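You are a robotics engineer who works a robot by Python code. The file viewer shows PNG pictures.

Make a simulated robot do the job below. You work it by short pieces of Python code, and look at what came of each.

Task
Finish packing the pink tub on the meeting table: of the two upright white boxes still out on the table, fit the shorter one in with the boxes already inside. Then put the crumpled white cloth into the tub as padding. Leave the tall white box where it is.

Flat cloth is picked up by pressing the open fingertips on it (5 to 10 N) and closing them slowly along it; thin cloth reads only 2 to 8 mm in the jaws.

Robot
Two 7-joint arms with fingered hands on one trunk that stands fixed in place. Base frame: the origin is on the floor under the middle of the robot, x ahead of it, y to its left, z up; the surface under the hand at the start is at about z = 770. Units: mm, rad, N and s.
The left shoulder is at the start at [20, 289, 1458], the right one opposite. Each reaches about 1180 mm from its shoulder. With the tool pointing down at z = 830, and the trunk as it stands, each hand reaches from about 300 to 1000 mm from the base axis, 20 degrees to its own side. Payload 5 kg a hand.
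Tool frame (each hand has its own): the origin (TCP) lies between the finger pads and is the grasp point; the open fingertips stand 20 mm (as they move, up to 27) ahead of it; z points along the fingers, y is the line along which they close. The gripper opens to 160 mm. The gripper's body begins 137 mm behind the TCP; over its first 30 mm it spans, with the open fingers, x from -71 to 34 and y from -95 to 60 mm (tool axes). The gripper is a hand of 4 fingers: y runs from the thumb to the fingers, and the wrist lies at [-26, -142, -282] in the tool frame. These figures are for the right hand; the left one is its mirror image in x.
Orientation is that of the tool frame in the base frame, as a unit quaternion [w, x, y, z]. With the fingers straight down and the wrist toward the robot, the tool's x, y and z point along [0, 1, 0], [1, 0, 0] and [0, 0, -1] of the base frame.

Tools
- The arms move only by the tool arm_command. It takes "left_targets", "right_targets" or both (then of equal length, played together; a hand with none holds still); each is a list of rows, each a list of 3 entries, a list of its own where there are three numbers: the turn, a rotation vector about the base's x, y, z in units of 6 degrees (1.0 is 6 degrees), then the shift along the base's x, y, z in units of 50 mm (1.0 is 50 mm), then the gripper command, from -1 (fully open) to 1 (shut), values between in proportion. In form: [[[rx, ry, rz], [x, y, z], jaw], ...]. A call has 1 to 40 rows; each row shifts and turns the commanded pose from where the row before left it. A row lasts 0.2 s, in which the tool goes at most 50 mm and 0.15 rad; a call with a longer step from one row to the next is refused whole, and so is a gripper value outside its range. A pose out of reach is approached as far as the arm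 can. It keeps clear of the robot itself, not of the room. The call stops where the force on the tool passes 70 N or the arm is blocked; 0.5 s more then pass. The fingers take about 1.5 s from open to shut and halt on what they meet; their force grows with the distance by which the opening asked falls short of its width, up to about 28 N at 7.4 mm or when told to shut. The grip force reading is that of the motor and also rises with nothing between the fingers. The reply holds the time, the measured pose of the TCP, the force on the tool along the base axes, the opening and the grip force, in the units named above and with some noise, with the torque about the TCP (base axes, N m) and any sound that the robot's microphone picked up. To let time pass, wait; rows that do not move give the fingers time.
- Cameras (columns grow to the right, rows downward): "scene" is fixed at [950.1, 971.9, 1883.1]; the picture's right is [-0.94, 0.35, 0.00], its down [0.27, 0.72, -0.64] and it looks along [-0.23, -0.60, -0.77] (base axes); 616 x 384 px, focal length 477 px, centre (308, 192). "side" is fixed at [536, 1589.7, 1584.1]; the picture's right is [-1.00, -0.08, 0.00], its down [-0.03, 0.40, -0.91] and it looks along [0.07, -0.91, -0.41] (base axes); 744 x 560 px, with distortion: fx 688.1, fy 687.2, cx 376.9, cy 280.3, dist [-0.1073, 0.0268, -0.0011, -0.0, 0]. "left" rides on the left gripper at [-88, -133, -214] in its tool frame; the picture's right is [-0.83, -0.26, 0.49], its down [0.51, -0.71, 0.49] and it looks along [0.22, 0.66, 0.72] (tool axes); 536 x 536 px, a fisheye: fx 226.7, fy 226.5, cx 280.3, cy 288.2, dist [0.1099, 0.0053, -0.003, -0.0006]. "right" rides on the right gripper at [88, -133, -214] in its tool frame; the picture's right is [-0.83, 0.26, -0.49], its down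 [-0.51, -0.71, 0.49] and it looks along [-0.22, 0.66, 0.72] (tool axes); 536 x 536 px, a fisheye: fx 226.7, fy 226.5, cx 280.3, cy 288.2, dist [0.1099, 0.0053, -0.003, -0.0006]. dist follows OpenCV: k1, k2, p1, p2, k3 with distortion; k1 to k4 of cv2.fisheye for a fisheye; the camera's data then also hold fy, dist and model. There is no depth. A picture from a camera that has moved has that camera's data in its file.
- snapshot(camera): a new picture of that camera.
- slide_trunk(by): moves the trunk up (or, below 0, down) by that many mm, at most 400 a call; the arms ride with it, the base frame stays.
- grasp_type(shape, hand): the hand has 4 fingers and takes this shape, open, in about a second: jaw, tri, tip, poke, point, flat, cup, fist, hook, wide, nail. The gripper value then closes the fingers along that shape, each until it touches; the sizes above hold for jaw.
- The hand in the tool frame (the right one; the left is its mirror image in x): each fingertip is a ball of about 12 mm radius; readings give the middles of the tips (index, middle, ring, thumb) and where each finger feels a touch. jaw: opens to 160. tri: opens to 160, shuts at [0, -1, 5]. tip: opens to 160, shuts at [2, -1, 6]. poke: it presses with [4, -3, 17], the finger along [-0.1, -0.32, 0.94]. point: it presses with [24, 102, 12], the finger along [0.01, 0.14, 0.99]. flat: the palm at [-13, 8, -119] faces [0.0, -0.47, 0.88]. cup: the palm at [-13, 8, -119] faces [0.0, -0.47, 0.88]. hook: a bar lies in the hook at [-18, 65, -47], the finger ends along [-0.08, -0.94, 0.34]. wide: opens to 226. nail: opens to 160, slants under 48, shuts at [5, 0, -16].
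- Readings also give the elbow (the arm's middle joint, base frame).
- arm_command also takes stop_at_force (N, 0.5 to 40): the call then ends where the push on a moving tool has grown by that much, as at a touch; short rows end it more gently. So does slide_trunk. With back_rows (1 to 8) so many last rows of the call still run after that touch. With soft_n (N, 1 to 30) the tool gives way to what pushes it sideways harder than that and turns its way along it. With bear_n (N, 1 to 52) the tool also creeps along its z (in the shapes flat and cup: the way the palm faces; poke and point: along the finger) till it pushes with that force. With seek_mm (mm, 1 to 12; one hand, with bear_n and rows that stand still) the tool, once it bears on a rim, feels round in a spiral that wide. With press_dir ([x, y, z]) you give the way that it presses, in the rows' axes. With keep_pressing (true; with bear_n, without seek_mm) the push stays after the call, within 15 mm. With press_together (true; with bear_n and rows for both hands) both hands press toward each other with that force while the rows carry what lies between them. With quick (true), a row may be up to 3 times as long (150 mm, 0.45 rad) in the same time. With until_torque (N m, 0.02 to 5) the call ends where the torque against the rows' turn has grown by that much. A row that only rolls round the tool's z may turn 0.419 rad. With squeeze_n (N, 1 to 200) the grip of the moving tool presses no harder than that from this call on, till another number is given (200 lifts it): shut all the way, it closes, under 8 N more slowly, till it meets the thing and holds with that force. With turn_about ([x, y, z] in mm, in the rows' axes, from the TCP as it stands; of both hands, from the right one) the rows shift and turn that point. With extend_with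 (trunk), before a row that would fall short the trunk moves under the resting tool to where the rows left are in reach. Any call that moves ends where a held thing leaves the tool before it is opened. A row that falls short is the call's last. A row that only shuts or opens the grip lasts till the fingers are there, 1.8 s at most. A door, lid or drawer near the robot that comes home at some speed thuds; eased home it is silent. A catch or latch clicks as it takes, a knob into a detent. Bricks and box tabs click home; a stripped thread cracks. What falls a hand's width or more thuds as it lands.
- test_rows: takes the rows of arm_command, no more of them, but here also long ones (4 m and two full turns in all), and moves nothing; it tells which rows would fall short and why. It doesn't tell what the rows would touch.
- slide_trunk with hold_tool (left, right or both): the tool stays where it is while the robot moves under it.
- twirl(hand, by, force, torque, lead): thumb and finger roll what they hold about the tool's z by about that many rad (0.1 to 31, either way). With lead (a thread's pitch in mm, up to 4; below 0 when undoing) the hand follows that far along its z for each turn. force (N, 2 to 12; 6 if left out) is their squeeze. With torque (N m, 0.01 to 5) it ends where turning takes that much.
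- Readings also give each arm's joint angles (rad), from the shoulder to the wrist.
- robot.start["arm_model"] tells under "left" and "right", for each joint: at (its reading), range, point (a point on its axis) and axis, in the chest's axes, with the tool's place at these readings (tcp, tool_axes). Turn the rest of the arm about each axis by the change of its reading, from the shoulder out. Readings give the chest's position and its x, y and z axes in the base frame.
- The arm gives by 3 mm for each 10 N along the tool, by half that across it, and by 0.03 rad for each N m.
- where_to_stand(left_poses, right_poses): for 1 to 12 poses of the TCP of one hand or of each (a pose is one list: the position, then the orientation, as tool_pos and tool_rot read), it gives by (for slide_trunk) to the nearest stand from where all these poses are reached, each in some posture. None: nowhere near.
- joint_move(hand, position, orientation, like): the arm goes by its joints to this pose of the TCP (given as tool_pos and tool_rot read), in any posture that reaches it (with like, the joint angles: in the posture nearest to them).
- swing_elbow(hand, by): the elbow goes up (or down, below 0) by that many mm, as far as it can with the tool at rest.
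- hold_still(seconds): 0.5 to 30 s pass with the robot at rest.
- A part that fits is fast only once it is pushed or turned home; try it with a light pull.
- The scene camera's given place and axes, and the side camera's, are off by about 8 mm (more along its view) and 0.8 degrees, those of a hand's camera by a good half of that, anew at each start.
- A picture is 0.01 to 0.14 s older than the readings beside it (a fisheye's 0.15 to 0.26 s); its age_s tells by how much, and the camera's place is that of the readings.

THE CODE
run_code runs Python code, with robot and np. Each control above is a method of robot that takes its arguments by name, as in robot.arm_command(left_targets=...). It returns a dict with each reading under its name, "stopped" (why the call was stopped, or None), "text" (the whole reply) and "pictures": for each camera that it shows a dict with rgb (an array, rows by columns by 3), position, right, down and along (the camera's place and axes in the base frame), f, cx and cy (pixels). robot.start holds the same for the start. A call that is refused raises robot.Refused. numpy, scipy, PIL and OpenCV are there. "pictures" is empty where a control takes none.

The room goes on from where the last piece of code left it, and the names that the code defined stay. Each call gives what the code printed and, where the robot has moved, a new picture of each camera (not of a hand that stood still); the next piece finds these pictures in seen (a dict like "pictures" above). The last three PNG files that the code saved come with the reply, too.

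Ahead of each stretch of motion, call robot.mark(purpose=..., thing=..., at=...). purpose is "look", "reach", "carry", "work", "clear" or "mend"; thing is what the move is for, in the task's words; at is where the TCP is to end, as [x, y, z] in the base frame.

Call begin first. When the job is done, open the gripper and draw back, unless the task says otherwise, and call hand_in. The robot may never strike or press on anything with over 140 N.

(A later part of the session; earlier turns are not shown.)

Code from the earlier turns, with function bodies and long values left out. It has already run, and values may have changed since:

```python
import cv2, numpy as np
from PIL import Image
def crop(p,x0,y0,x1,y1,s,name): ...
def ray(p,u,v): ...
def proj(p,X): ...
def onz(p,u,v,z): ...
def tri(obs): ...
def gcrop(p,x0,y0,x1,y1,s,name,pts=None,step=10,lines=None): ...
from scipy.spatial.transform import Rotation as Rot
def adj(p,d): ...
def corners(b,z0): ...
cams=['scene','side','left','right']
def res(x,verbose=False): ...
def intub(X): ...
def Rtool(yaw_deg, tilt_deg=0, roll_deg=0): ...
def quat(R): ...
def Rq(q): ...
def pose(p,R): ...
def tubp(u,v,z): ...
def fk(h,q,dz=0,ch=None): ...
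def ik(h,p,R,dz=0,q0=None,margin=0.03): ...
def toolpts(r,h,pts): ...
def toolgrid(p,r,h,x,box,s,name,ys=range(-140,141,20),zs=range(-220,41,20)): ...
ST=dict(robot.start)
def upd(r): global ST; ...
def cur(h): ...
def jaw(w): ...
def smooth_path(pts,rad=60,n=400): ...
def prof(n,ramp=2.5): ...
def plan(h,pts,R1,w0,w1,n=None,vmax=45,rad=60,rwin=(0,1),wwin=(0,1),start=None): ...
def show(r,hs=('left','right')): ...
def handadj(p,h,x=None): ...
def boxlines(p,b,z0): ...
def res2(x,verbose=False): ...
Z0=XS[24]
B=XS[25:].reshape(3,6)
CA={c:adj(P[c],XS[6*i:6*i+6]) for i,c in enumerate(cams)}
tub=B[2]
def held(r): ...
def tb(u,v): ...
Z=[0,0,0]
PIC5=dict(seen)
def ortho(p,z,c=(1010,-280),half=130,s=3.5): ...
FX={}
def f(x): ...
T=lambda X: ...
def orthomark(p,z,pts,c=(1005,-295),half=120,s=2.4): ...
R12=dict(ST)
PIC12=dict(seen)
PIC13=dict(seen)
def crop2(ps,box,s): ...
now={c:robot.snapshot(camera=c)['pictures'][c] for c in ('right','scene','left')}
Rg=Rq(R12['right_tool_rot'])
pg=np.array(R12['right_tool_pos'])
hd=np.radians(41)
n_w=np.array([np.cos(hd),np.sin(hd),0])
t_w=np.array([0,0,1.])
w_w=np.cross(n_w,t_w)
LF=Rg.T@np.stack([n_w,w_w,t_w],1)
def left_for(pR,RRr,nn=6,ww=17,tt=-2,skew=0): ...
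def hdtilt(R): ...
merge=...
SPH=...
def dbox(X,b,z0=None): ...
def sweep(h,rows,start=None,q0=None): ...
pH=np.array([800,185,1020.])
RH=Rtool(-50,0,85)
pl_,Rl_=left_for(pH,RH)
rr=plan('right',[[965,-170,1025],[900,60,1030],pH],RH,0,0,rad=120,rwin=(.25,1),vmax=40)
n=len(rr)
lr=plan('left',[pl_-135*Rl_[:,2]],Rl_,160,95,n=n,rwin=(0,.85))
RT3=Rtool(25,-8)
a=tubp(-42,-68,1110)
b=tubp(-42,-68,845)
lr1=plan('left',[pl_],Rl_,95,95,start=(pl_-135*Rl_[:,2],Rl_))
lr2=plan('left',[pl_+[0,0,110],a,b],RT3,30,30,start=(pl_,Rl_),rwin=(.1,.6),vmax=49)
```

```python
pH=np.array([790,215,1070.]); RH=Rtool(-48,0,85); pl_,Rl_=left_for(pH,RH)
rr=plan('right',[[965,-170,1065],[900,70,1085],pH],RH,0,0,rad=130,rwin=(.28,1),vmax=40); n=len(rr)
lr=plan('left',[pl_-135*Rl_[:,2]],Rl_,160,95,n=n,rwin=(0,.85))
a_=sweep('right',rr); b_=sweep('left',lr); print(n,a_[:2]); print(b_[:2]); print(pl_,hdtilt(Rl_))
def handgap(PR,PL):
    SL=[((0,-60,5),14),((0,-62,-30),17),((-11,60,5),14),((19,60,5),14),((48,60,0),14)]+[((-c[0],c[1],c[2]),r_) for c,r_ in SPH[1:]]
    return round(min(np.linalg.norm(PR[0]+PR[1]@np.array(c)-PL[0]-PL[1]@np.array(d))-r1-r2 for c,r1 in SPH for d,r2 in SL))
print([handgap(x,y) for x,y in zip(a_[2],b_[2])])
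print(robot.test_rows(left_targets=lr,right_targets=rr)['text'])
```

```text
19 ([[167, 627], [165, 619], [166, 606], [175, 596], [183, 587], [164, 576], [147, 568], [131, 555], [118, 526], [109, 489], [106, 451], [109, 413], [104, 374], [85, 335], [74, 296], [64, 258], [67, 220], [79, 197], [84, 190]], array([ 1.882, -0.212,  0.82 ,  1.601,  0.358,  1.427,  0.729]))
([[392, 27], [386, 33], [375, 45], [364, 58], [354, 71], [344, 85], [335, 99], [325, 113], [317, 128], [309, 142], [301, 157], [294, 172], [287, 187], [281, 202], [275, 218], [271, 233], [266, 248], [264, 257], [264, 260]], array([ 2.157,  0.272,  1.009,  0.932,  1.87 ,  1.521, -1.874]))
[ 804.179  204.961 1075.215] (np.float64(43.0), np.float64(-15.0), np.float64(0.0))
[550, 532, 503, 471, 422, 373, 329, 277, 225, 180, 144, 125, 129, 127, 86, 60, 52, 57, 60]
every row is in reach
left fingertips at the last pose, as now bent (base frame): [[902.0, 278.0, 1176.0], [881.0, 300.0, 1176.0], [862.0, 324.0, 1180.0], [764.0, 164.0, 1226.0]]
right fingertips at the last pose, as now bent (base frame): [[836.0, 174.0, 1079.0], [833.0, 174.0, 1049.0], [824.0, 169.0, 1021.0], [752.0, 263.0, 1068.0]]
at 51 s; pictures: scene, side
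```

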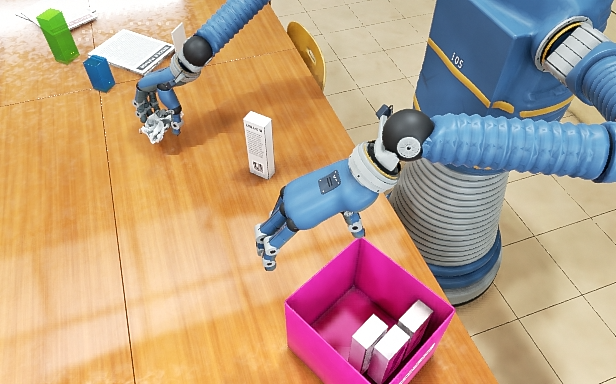

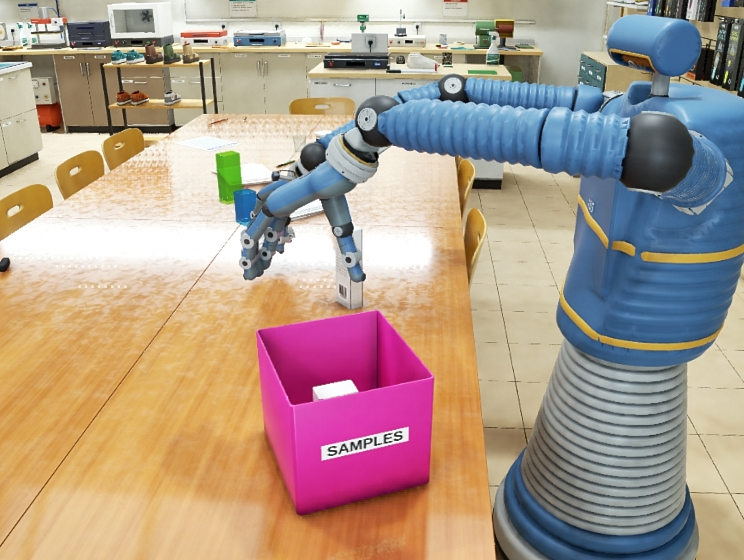

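```python
robot.mark(purpose='carry',thing='crumpled white cloth',at=pH.tolist())
r=upd(robot.arm_command(left_targets=lr,right_targets=rr)); show(r)
```

```text
stopped None t 56.2
left {'tool_pos': [830.9, 227.9, 1204.9], 'tool_rot': [-0.056, 0.396, 0.909, -0.119], 'wrist_force': [-0.1, 0.0, -0.2], 'moment': [0.03, -0.02, -0.02], 'grip_width': 95.0, 'grasp_force': 0.1, 'shape': 'jaw', 'fingertips': [[-9.8, 59.8, 6.5], [18.9, 60.4, 5.8], [48.2, 60.4, 0.4], [0.4, -60.7, 5.2]], 'joint angles': [2.183, 0.286, 1.007, 0.981, 1.871, 1.522, -1.852], 'elbow': [388.3, 387.2, 1480.1]}
right {'tool_pos': [789.5, 217.9, 1068.3], 'tool_rot': [-0.245, 0.688, 0.264, 0.63], 'wrist_force': [-0.1, 0.3, -0.7], 'moment': [-0.01, -0.01, 0.0], 'grip_width': 74.7, 'grasp_force': 10.0, 'shape': 'jaw', 'fingertips': [[9.8, 51.2, 5.7], [-18.5, 48.8, 6.5], [-49.6, 45.0, 0.2], [0.2, -50.1, 4.0]], 'touch': [[10.7, 41.0, 5.8], [-18.5, 37.3, 5.9], [-46.2, 34.7, 2.0], [-0.7, -39.1, 3.0]], 'joint angles': [1.915, -0.23, 0.803, 1.63, 0.38, 1.442, 0.768], 'elbow': [433.6, -164.4, 1362.3]}
{"left joints allow a turn about the tool's z of": [1.047, -0.524], "right joints allow a turn about the tool's z of": [4.538, -4.538], 'trunk travel left (down, up)': [-243.0, 447.0], 'chest position': [11.0, 2.0, 1239.2], 'chest axes': [[1.0, 0.0, -0.009], [0.0, 1.0, -0.0023], [0.009, 0.0023, 1.0]]}
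at 56 s; pictures: scene, right, left, side
```

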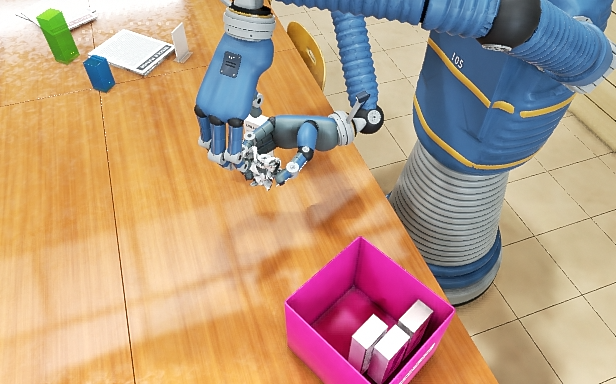

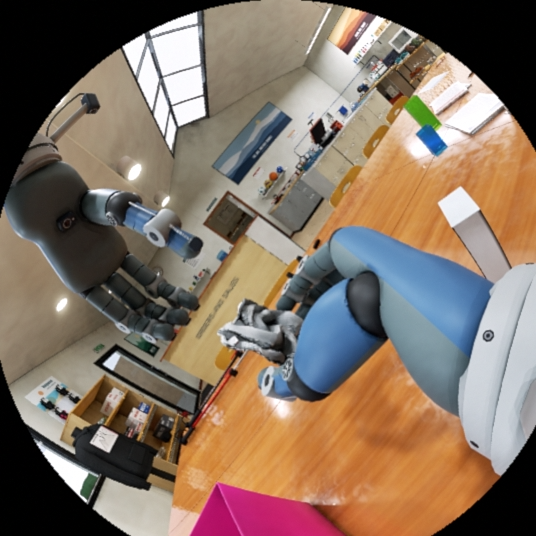

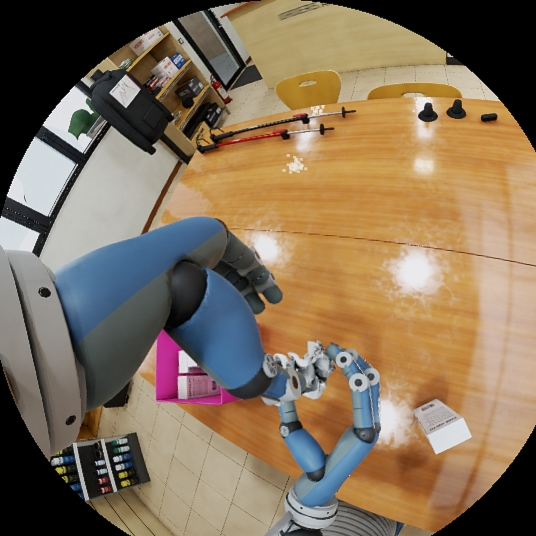

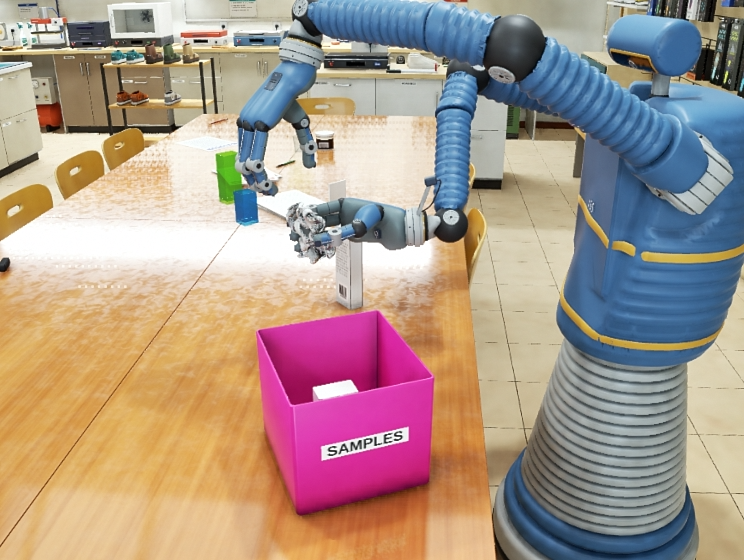

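```python
PIC14=dict(seen); R14=dict(ST); V3={c:handadj(PIC14[c],c) for c in cams}
pR,RRr=cur('right'); A=RRr@LF
def L2W(n,w,t): return pR+A@np.array([n,w,t])
def lumpgrid(p,box,s,name,plane):
    L=[]
    if plane=='nt':
        for t in (-40,-20,0,20,40): a=proj(p,[L2W(-80,0,t),L2W(80,0,t)]); L.append((a[0],a[1]))
        for n in (-80,-40,0,40,80): a=proj(p,[L2W(n,0,-40),L2W(n,0,40)]); L.append((a[0],a[1]))
    else:
        for t in (-40,-20,0,20,40): a=proj(p,[L2W(0,-40,t),L2W(0,40,t)]); L.append((a[0],a[1]))
        for w in (-40,0,40): a=proj(p,[L2W(0,w,-40),L2W(0,w,40)]); L.append((a[0],a[1]))
    gcrop(p,*box,s,name,lines=L,pts=proj(p,toolpts(ST,'right',ST['right_fingertips'])))
lumpgrid(V3['side'],(270,180,360,280),10,'a.png','nt')
lumpgrid(V3['left'],(255,320,385,440),8,'b.png','wt')
lumpgrid(V3['scene'],(225,120,325,205),10,'c.png','nt')
```

```text
at 56 s; pictures: a.png, b.png, c.png
```

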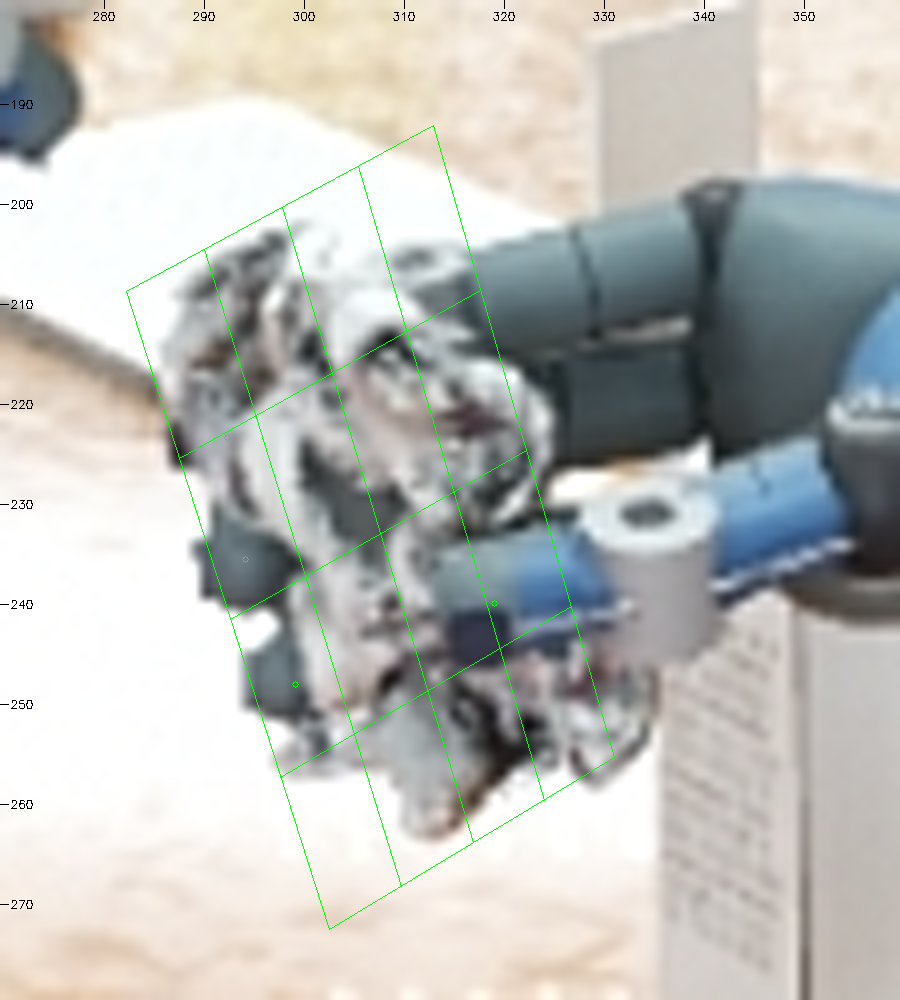

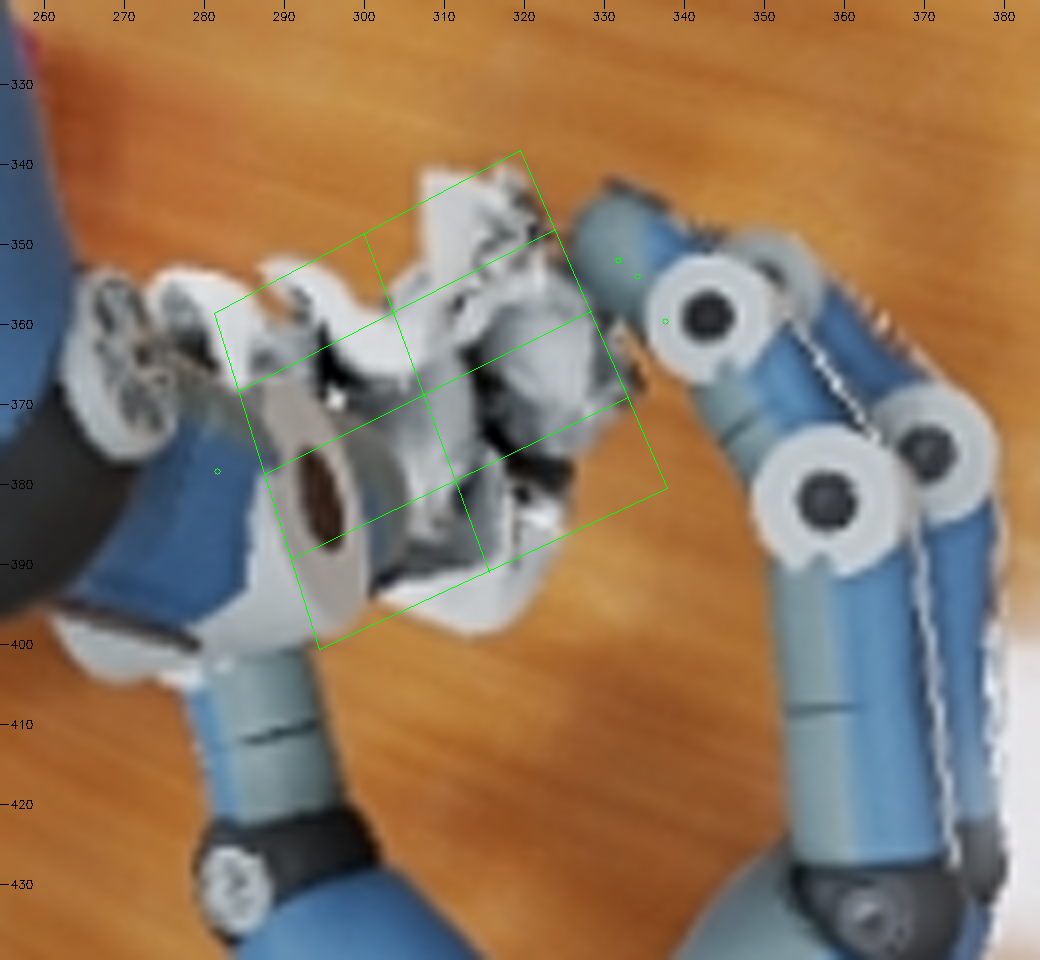

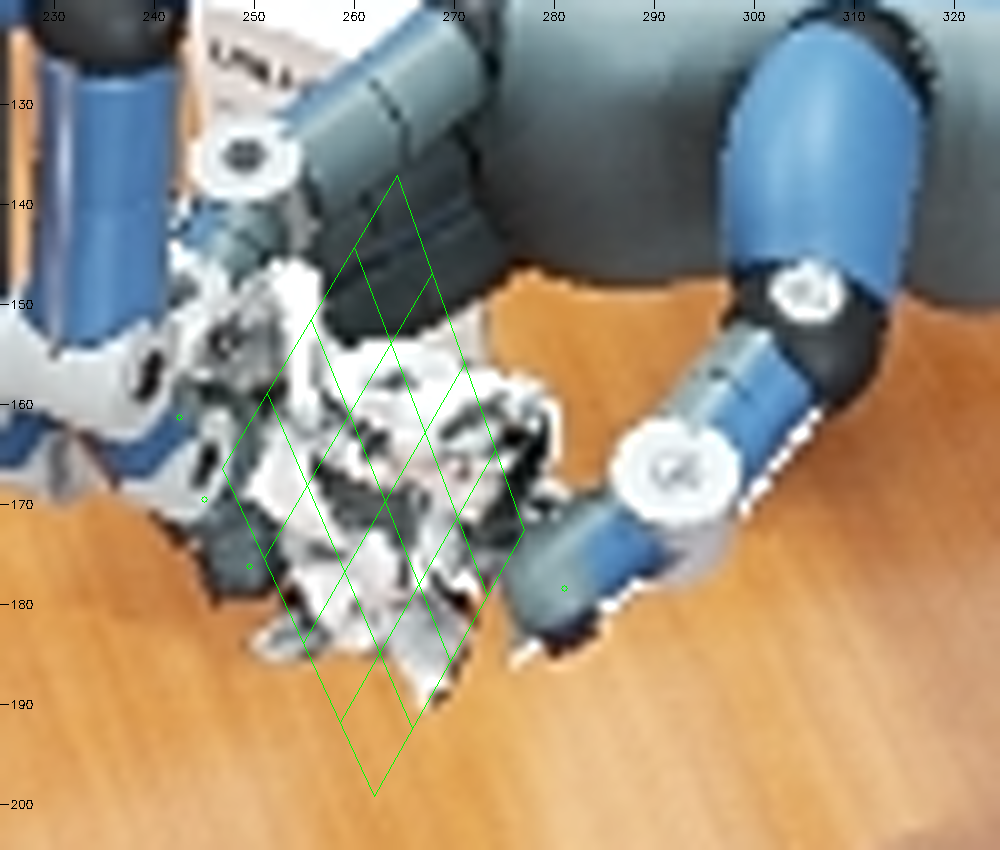

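```python
pl_,Rl_=left_for(pR,RRr,nn=6,ww=11,tt=0)
lr=plan('left',[pl_],Rl_,95,90,vmax=26)
t=robot.test_rows(left_targets=lr); print(t['text'],pl_)
if 'every row is in reach' in t['text']:
    robot.mark(purpose='reach',thing='crumpled white cloth',at=pl_.tolist())
    r=upd(robot.arm_command(left_targets=lr)); show(r)
    if r['stopped'] is None and np.linalg.norm(r['left_wrist_force'])<2.5 and np.linalg.norm(cur('left')[0]-pl_)<6:
        r=upd(robot.arm_command(left_targets=[[Z,Z,1.0],[Z,Z,1.0]],squeeze_n=8)); show(r)
```

```text
every row is in reach
left fingertips at the last pose, as now bent (base frame): [[845.0, 241.0, 1052.0], [826.0, 263.0, 1053.0], [808.0, 285.0, 1059.0], [754.0, 168.0, 1085.0]] [ 798.207  210.928 1074.007]
stopped None t 58.3
left {'tool_pos': [797.0, 208.9, 1074.6], 'tool_rot': [-0.055, 0.392, 0.911, -0.117], 'wrist_force': [0.8, -0.5, 0.0], 'moment': [-0.03, 0.0, 0.01], 'grip_width': 90.2, 'grasp_force': 0.1, 'shape': 'jaw', 'fingertips': [[-11.1, 56.9, 6.6], [18.5, 57.8, 5.3], [47.7, 59.1, -0.2], [0.1, -58.6, 4.4]], 'joint angles': [2.133, 0.368, 0.953, 1.307, 1.784, 1.356, -1.593], 'elbow': [390.9, 425.4, 1453.5]}
right {'tool_pos': [789.7, 217.6, 1068.4], 'tool_rot': [-0.245, 0.688, 0.264, 0.63], 'wrist_force': [0.9, 0.4, -0.5], 'moment': [0.01, -0.04, 0.02], 'grip_width': 74.2, 'grasp_force': 9.7, 'shape': 'jaw', 'fingertips': [[9.8, 51.2, 5.7], [-18.5, 48.8, 6.5], [-49.6, 45.0, 0.2], [0.2, -50.1, 4.0]], 'touch': [[11.4, 41.2, 5.7], [-18.9, 38.0, 6.4], [-47.0, 34.8, 1.8], [0.1, -38.2, 3.6]], 'joint angles': [1.915, -0.23, 0.803, 1.63, 0.38, 1.44, 0.768], 'elbow': [434.1, -162.4, 1363.8]}
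{"left joints allow a turn about the tool's z of": [1.222, -0.873], 'trunk travel left (down, up)': [-243.0, 447.0], 'chest position': [11.0, 2.0, 1239.2], 'chest axes': [[1.0, 0.0, -0.0089], [0.0, 1.0, -0.0023], [0.0089, 0.0023, 1.0]]}
stopped None t 61.3
left {'tool_pos': [796.5, 210.3, 1075.6], 'tool_rot': [-0.055, 0.392, 0.911, -0.118], 'wrist_force': [0.7, 2.4, 0.1], 'mean force': [0.52, 0.68, -0.06], 'moment': [0.03, 0.01, 0.01], 'grip_width': 38.5, 'grasp_force': 8.2, 'shape': 'jaw', 'fingertips': [[-10.6, 32.5, 5.9], [19.3, 28.2, 6.0], [48.1, 26.0, 0.7], [-0.1, -32.5, 5.0]], 'touch': [[-13.2, 24.2, 7.1], [15.7, 16.2, 7.4], [53.8, 16.8, 2.8], [5.5, -22.3, 3.5]], 'joint angles': [2.133, 0.37, 0.953, 1.306, 1.784, 1.356, -1.593], 'elbow': [390.9, 425.1, 1450.1]}
right {'tool_pos': [788.8, 215.8, 1069.3], 'tool_rot': [-0.243, 0.688, 0.263, 0.631], 'wrist_force': [-1.3, -2.0, 0.3], 'mean force': [-0.7, -0.71, 0.0], 'moment': [0.0, 0.0, -0.09], 'grip_width': 74.3, 'grasp_force': 10.2, 'shape': 'jaw', 'fingertips': [[9.8, 51.2, 5.7], [-18.5, 48.8, 6.5], [-49.6, 45.0, 0.2], [0.2, -50.1, 4.0]], 'touch': [[10.1, 44.0, 7.7], [-18.7, 42.6, 7.2], [-46.9, 37.6, 2.0], [-0.3, -40.3, 1.7]], 'joint angles': [1.915, -0.23, 0.803, 1.632, 0.384, 1.443, 0.768], 'elbow': [434.1, -162.4, 1363.8]}
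{"left joints allow a turn about the tool's z of": [1.222, -0.873], 'trunk travel left (down, up)': [-243.0, 447.0], 'chest position': [10.9, 2.1, 1239.2], 'chest axes': [[1.0, 0.0, -0.0088], [0.0, 1.0, -0.0024], [0.0088, 0.0024, 1.0]]}
at 61 s; pictures: scene, left, side
```

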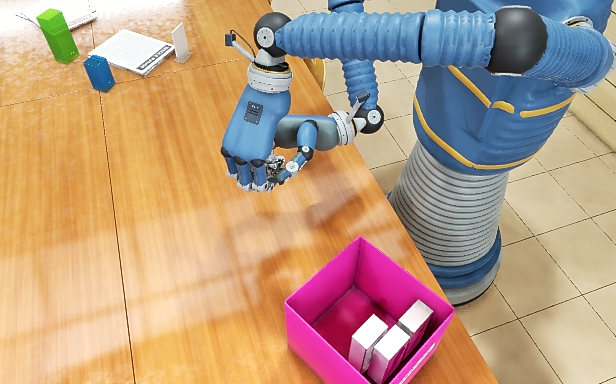

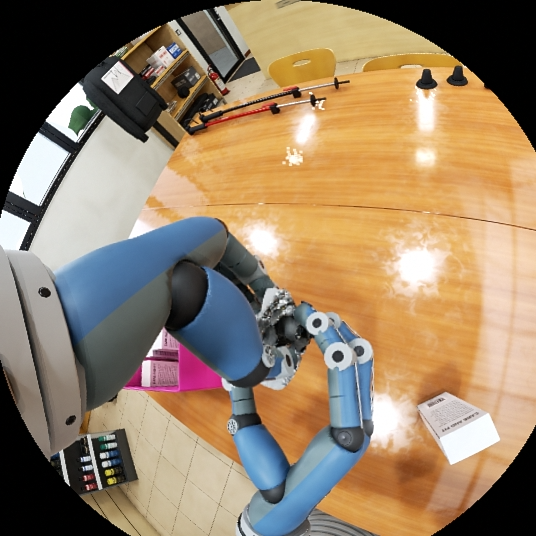

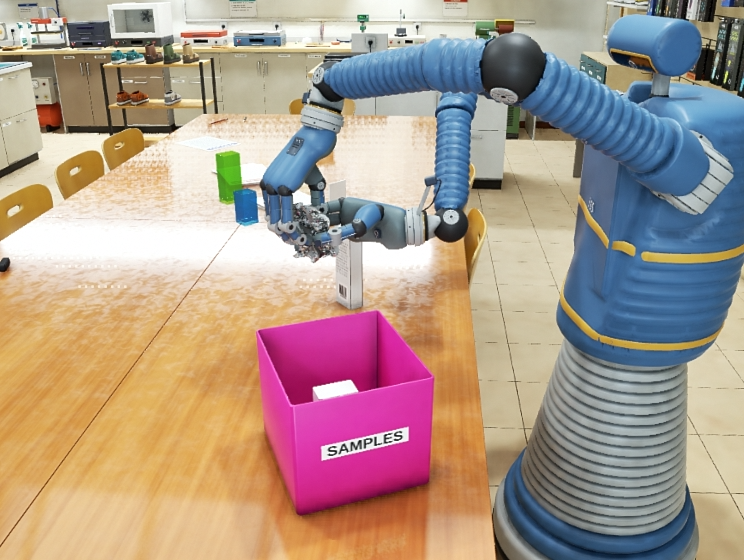

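```python
robot.mark(purpose='clear',thing='crumpled white cloth',at=(pR-60*RRr[:,2]+[0,0,10]).tolist())
r=upd(robot.arm_command(right_targets=[[Z,Z,-1.0],[Z,Z,-1.0]])); show(r)
```

```text
stopped None t 63.3
left {'tool_pos': [796.9, 210.5, 1075.1], 'tool_rot': [-0.054, 0.393, 0.91, -0.117], 'wrist_force': [0.0, 0.0, 0.3], 'mean force': [0.41, 1.16, -0.14], 'moment': [0.05, -0.03, -0.04], 'grip_width': 27.2, 'grasp_force': 7.8, 'shape': 'jaw', 'fingertips': [[-9.5, 24.4, 6.6], [18.6, 25.0, 5.2], [48.1, 26.0, 0.7], [0.0, -27.9, 3.7]], 'touch': [[-11.4, 14.3, 6.1], [18.9, 15.0, 6.1], None, [2.0, -17.9, 5.1]], 'joint angles': [2.133, 0.37, 0.955, 1.306, 1.785, 1.356, -1.595], 'elbow': [390.3, 423.6, 1453.3]}
right {'tool_pos': [790.1, 216.2, 1067.4], 'tool_rot': [-0.245, 0.688, 0.262, 0.63], 'wrist_force': [-0.1, -0.5, -0.4], 'mean force': [-0.42, -1.32, 0.46], 'moment': [-0.01, 0.03, 0.02], 'grip_width': 159.2, 'grasp_force': 0.0, 'shape': 'jaw', 'fingertips': [[10.2, 91.3, 5.5], [-18.7, 92.7, 5.4], [-49.4, 93.3, 1.7], [-0.6, -93.5, 2.7]], 'joint angles': [1.913, -0.23, 0.801, 1.628, 0.38, 1.44, 0.768], 'elbow': [434.3, -163.1, 1361.5]}
{"right joints allow a turn about the tool's z of": [4.538, -4.538], 'trunk travel left (down, up)': [-243.0, 447.0], 'chest position': [10.9, 2.1, 1239.2], 'chest axes': [[1.0, 0.0, -0.0088], [0.0, 1.0, -0.0024], [0.0088, 0.0024, 1.0]]}
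at 63 s; pictures: scene, right, left, side
```

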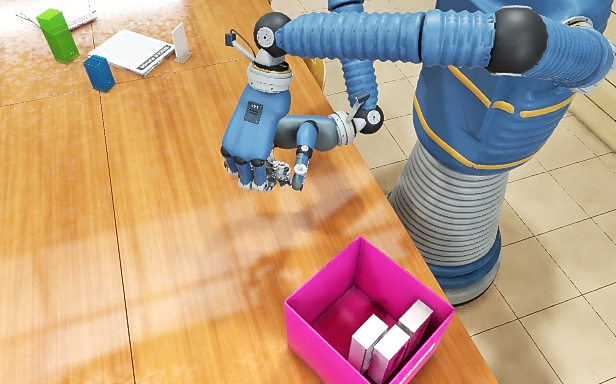

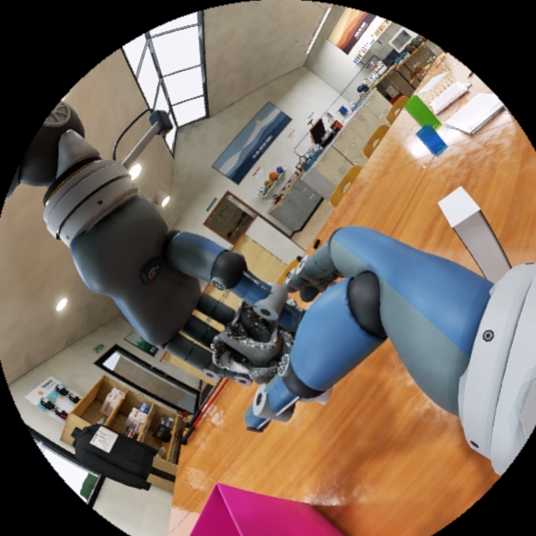

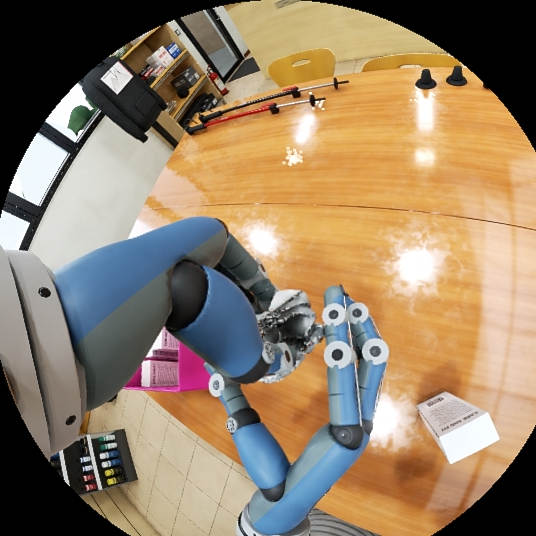

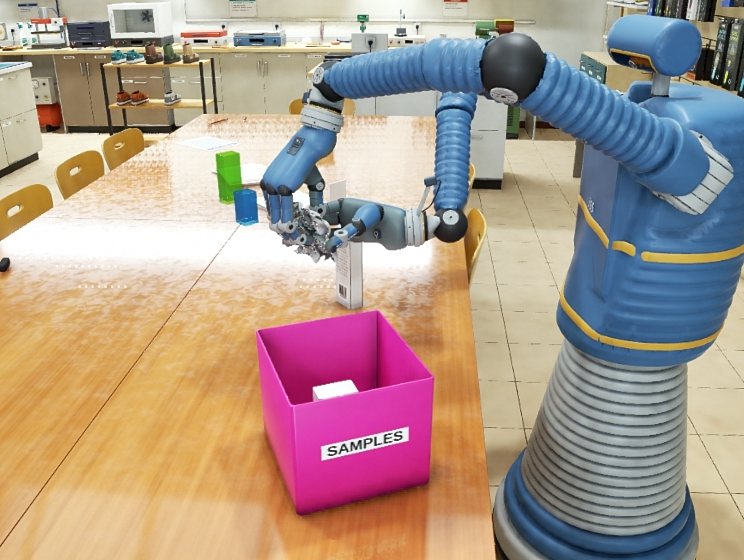

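```python
pL,RLc=cur('left'); pR,RRr=cur('right')
RT3=Rtool(np.degrees(tub[2]),-8); above=tubp(-42,-66,1105)
back=pR-130*RRr[:,2]+[0,0,35]
rr=plan('right',[pR-60*RRr[:,2]+[0,0,3],back],RRr,160,160,vmax=34,rad=40)
lift=[[Z,[0,0,.04],1.0],[Z,[0,0,.1],1.0],[Z,[0,0,.16],1.0],[Z,[0,0,.2],1.0]]
lr=lift+plan('left',[pL+[-15,45,45],above],RT3,0,0,start=(pL+[0,0,25],RLc),vmax=40,rad=40,rwin=(.1,.95))
rr=rr+[[Z,Z,-1.0]]*(len(lr)-len(rr))
a_=sweep('right',rr); b_=sweep('left',lr); print(len(lr),a_[0],b_[0])
def gap2(PR,PL):
    SR=[((0,-93,3),15),((0,-85,-30),17),((5,-70,-85),20),((11,92,5),15),((-19,92,5),15),((-48,93,0),15),((11,100,-20),15),((11,92,-60),16),((20,-45,-125),24),((88,-133,-214),28)]
    SL=[((0,-28,4),14),((0,-50,-28),17),((0,-60,-85),20),((48,26,0),14),((-10,25,5),14)]+[((x,0,z),24) for x in (-32,11,54) for z in (-50,0,50)]+[((11,-15,55),24)]
    return round(min(np.linalg.norm(PR[0]+PR[1]@np.array(c)-PL[0]-PL[1]@np.array(d))-r1-r2 for c,r1 in SR for d,r2 in SL))
print(gap2((pR,RRr),(pL,RLc)),[gap2(x,y) for x,y in zip(a_[2],b_[2])])
t=robot.test_rows(left_targets=lr,right_targets=rr); print(t['text'])
```

```text
15 [[81, 190], [71, 196], [63, 206], [65, 217], [60, 232], [63, 241], [64, 245], [64, 245], [64, 245], [64, 245], [64, 245], [64, 245], [64, 245], [64, 245], [64, 245]] [[173, 193], [175, 196], [178, 201], [182, 207], [188, 201], [207, 186], [238, 158], [267, 127], [297, 98], [328, 73], [360, 54], [393, 44], [427, 42], [447, 40], [454, 40]]
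9 [10, 14, 27, 47, 75, 92, 93, 96, 110, 132, 160, 188, 215, 233, 239]
every row is in reach
left fingertips at the last pose, as now bent (base frame): [[694.0, 504.0, 1094.0], [682.0, 530.0, 1094.0], [671.0, 557.0, 1100.0], [642.0, 491.0, 1104.0]]
right fingertips at the last pose, as now bent (base frame): [[758.0, 64.0, 1125.0], [758.0, 62.0, 1095.0], [752.0, 57.0, 1066.0], [633.0, 199.0, 1115.0]]
at 63 s; pictures: scene, side
```

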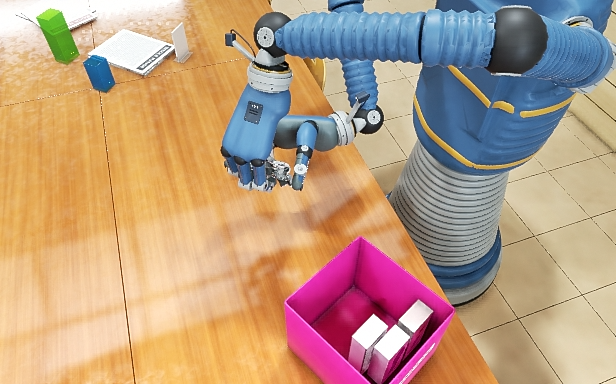

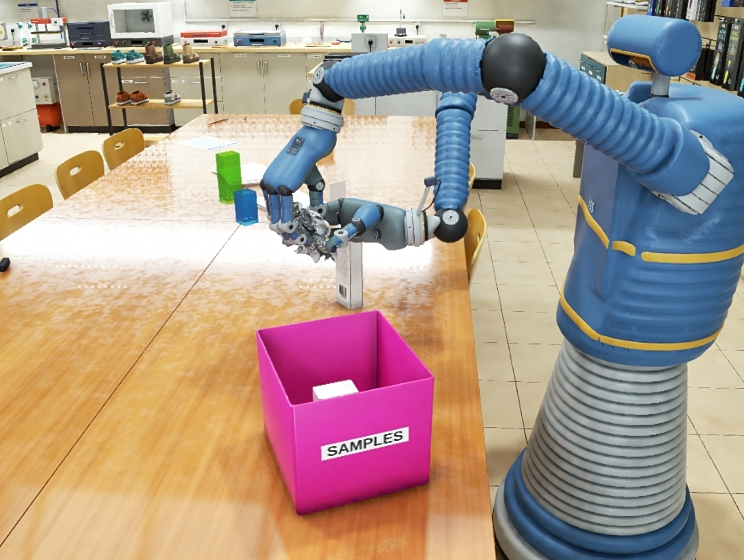

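```python
robot.mark(purpose='carry',thing='crumpled white cloth',at=tubp(-42,-66,850).tolist())
r=upd(robot.arm_command(left_targets=lr,right_targets=rr)); show(r)
```

```text
stopped None t 66.9
left {'tool_pos': [665.8, 503.7, 1101.8], 'tool_rot': [-0.038, 0.534, 0.842, -0.061], 'wrist_force': [0.9, -0.2, -0.9], 'moment': [-0.02, -0.02, 0.0], 'grip_width': 24.8, 'grasp_force': 7.9, 'shape': 'jaw', 'fingertips': [[-9.6, 23.1, 6.0], [18.8, 23.5, 6.2], [48.1, 26.0, 0.7], [0.6, -27.6, 5.0]], 'touch': [[-9.4, 12.5, 7.1], [19.2, 13.1, 7.4], None, [2.3, -15.8, 4.5]], 'joint angles': [2.459, 1.077, 0.805, 1.798, 1.506, 1.276, -2.066], 'elbow': [186.1, 670.2, 1409.8]}
right {'tool_pos': [695.8, 128.3, 1115.6], 'tool_rot': [-0.244, 0.686, 0.264, 0.633], 'wrist_force': [-0.6, -0.4, 0.0], 'moment': [0.02, 0.0, 0.0], 'grip_width': 159.1, 'grasp_force': 0.1, 'shape': 'jaw', 'fingertips': [[11.5, 90.6, 6.1], [-18.7, 92.7, 5.4], [-49.4, 93.3, 1.7], [-0.6, -93.5, 2.7]], 'joint angles': [2.063, -0.082, 0.829, 2.054, 0.382, 1.646, 0.85], 'elbow': [424.5, -228.0, 1432.5]}
{"left joints allow a turn about the tool's z of": [0.698, -2.269], "right joints allow a turn about the tool's z of": [4.712, -4.712], 'trunk travel left (down, up)': [-243.0, 447.0], 'chest position': [8.8, 5.0, 1240.9], 'chest axes': [[1.0, 0.0, -0.0071], [0.0, 1.0, -0.0039], [0.0071, 0.0039, 1.0]]}
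at 67 s; pictures: scene, right, left, side
```

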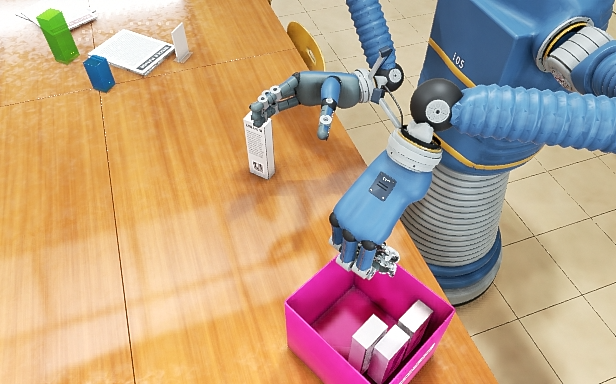

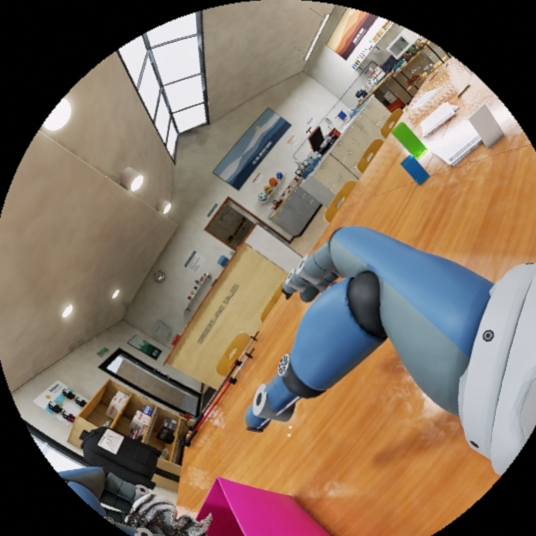

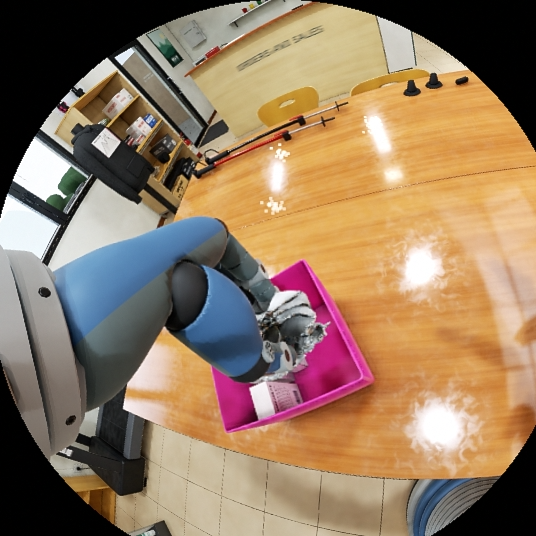

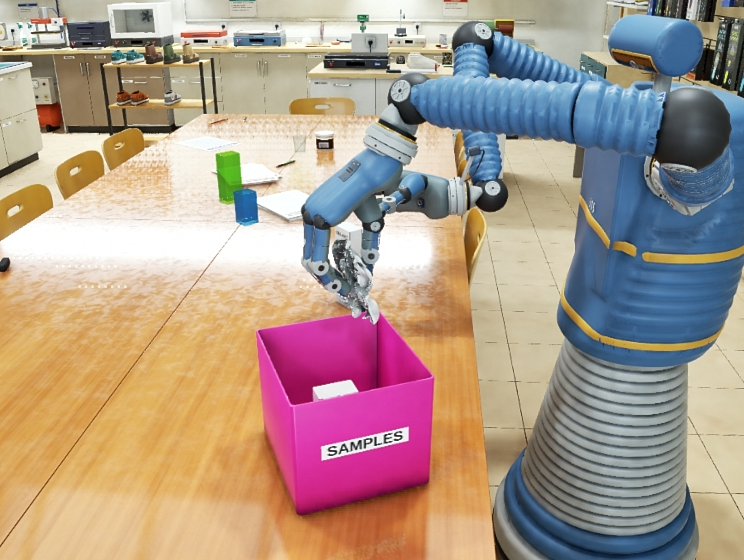

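```python
PIC15=dict(seen); R15=dict(ST); V4={c:handadj(PIC15[c],c) for c in cams}
def tubgrid(p,box,s,name,const,val,r1,r2):
    L=[]
    f={'u':lambda a,b:tubp(val,a,b),'v':lambda a,b:tubp(a,val,b),'z':lambda a,b:tubp(a,b,val)}[const]
    for a in r1: q=proj(p,[f(a,r2[0]),f(a,r2[-1])]); L.append((q[0],q[1]))
    for b in r2: q=proj(p,[f(r1[0],b),f(r1[-1],b)]); L.append((q[0],q[1]))
    gcrop(p,*box,s,name,lines=L,pts=proj(p,toolpts(ST,'left',ST['left_fingertips'])))
print(intub(cur('left')[0]))
gcrop(V4['side'],295,195,405,335,7,'a.png',pts=proj(V4['side'],toolpts(ST,'left',ST['left_fingertips'])))
gcrop(V4['scene'],320,205,420,300,10,'b.png',pts=proj(V4['scene'],toolpts(ST,'left',ST['left_fingertips'])))
gcrop(V4['left'],215,250,385,440,5,'c.png',pts=proj(V4['left'],list(corners(tub,Z0).values())))
sc=CA['scene']; gcrop(PIC5['scene'],335,295,445,384,9,'d.png',step=5)
```

```text
[ -43.277  -65.111 1101.8  ]
at 67 s; pictures: b.png, c.png, d.png
```

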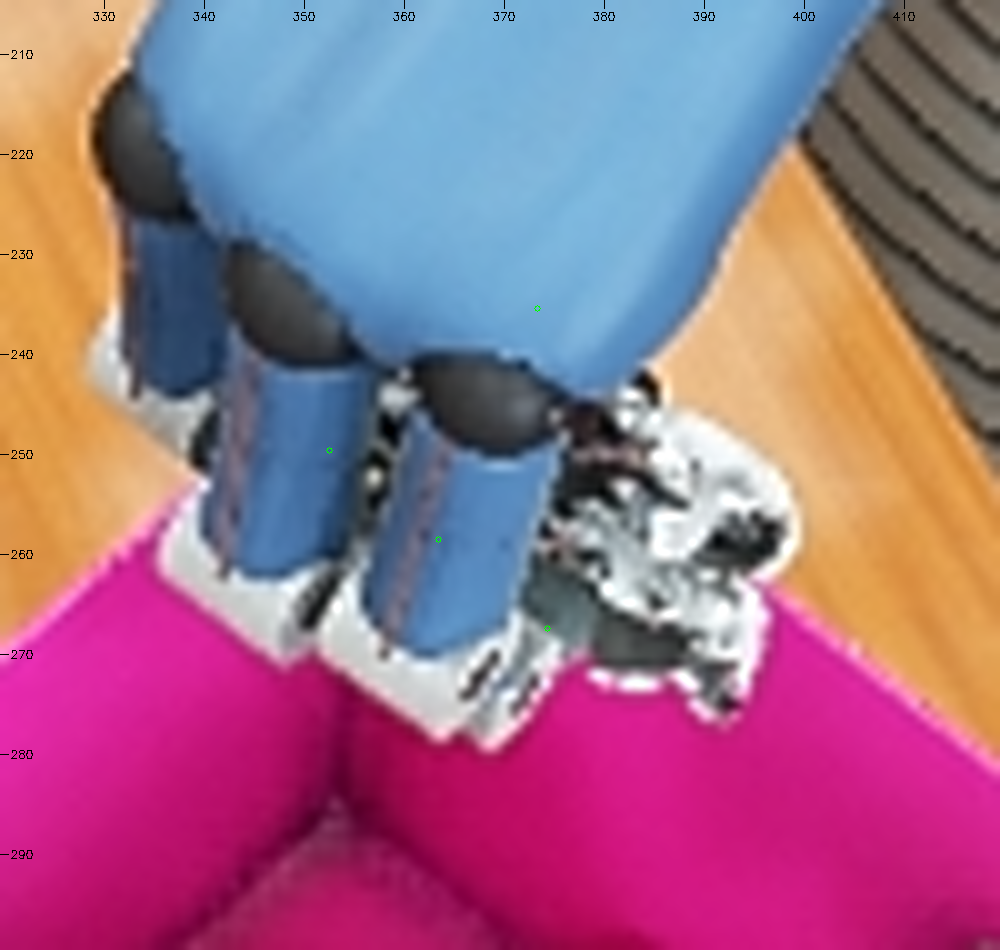

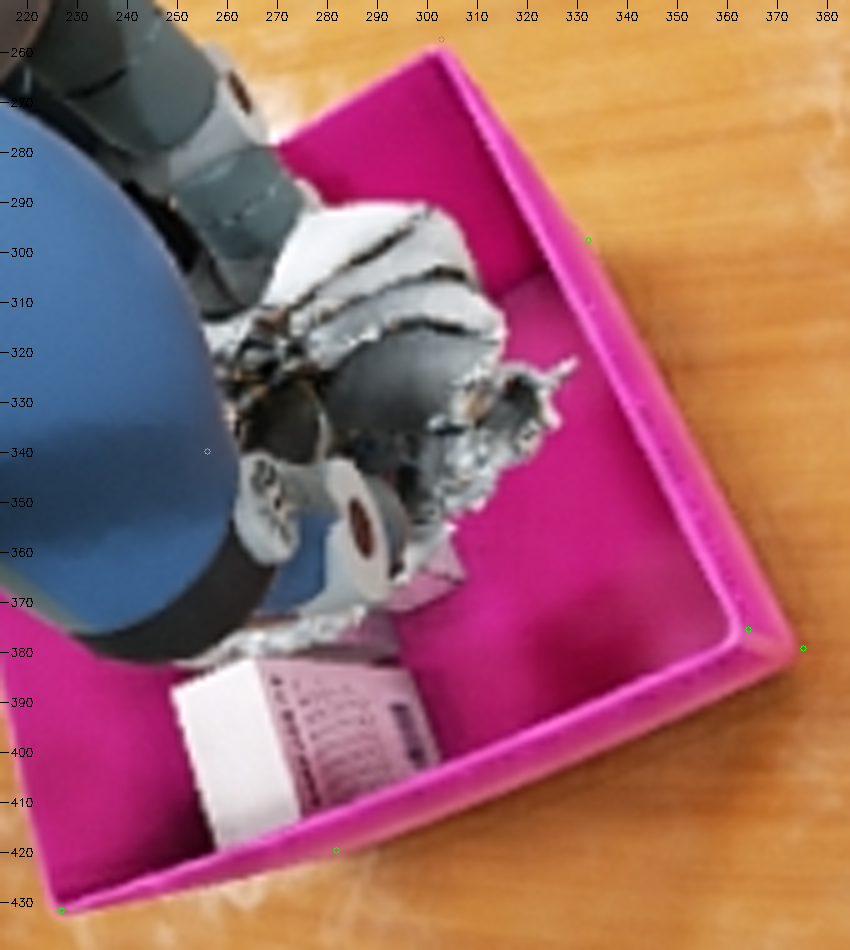

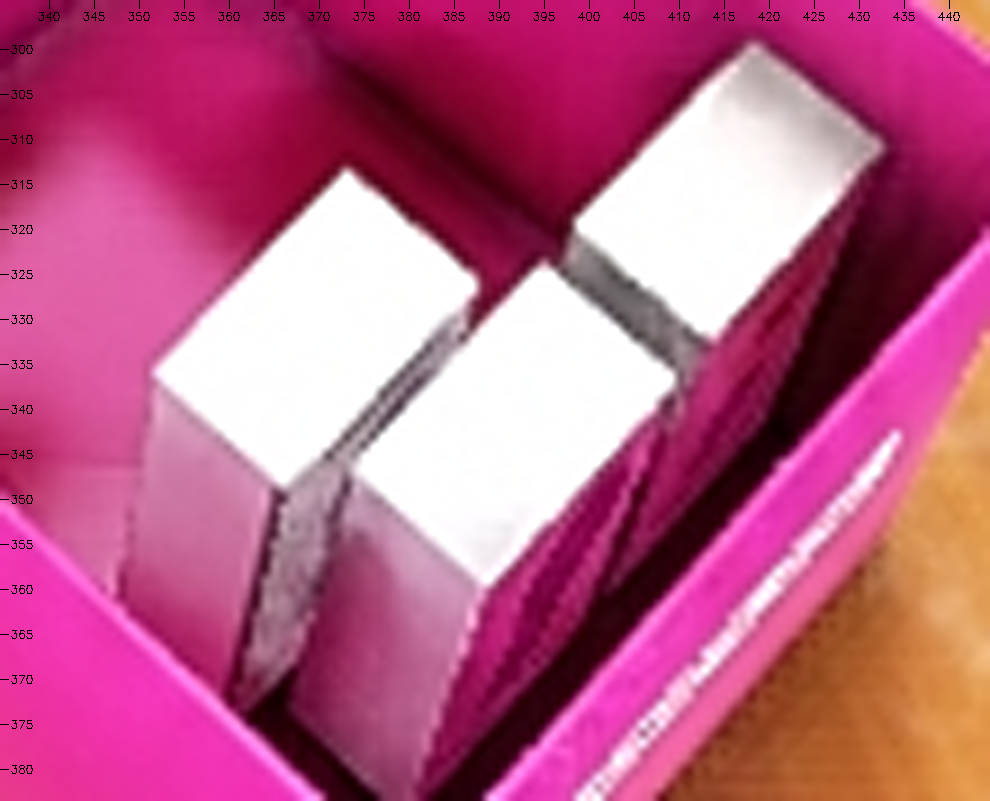

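```python
print([intub(onz(sc,*q,Z0+161)).round(0).tolist() for q in [(373,313),(388,326.3),(366,349),(351.3,336)]])
pL,RLc=cur('left')
def planeview(p,yoff=0,s=3,half=110):
    n=int(2*half*s); g=(np.arange(n)+.5)/s-half
    X=pL[None,None,:]+g[None,:,None]*RLc[:,0]+g[:,None,None]*RLc[:,2]+yoff*RLc[:,1]
    uv=proj(p,X.reshape(-1,3)).reshape(n,n,2).astype(np.float32)
    im=cv2.remap(np.ascontiguousarray(p['rgb']),uv[...,0],uv[...,1],cv2.INTER_CUBIC)
    for k in range(-100,101,20):
        i=int((k+half)*s); cv2.line(im,(i,0),(i,n),(0,255,0)) if k%40==0 else None; cv2.putText(im,str(k),(i-10,14),0,.4,(0,0,0)); cv2.line(im,(0,i),(n,i),(0,255,0)) if k%40==0 else None; cv2.putText(im,str(k),(2,i+4),0,.4,(0,0,0))
    return im
Image.fromarray(np.hstack([planeview(V4['left'],0,2.5),planeview(V4['right'],0,2.5)])).save('b.png')
gcrop(V4['side'],295,195,405,335,7,'a.png',pts=proj(V4['side'],toolpts(ST,'left',ST['left_fingertips'])))
gcrop(V4['right'],100,470,240,536,7,'c.png')
```

```text
[[-19.0, 2.0, 932.0], [-19.0, 44.0, 932.0], [52.0, 43.0, 932.0], [52.0, 4.0, 932.0]]
at 67 s; pictures: b.png, a.png, c.png
```

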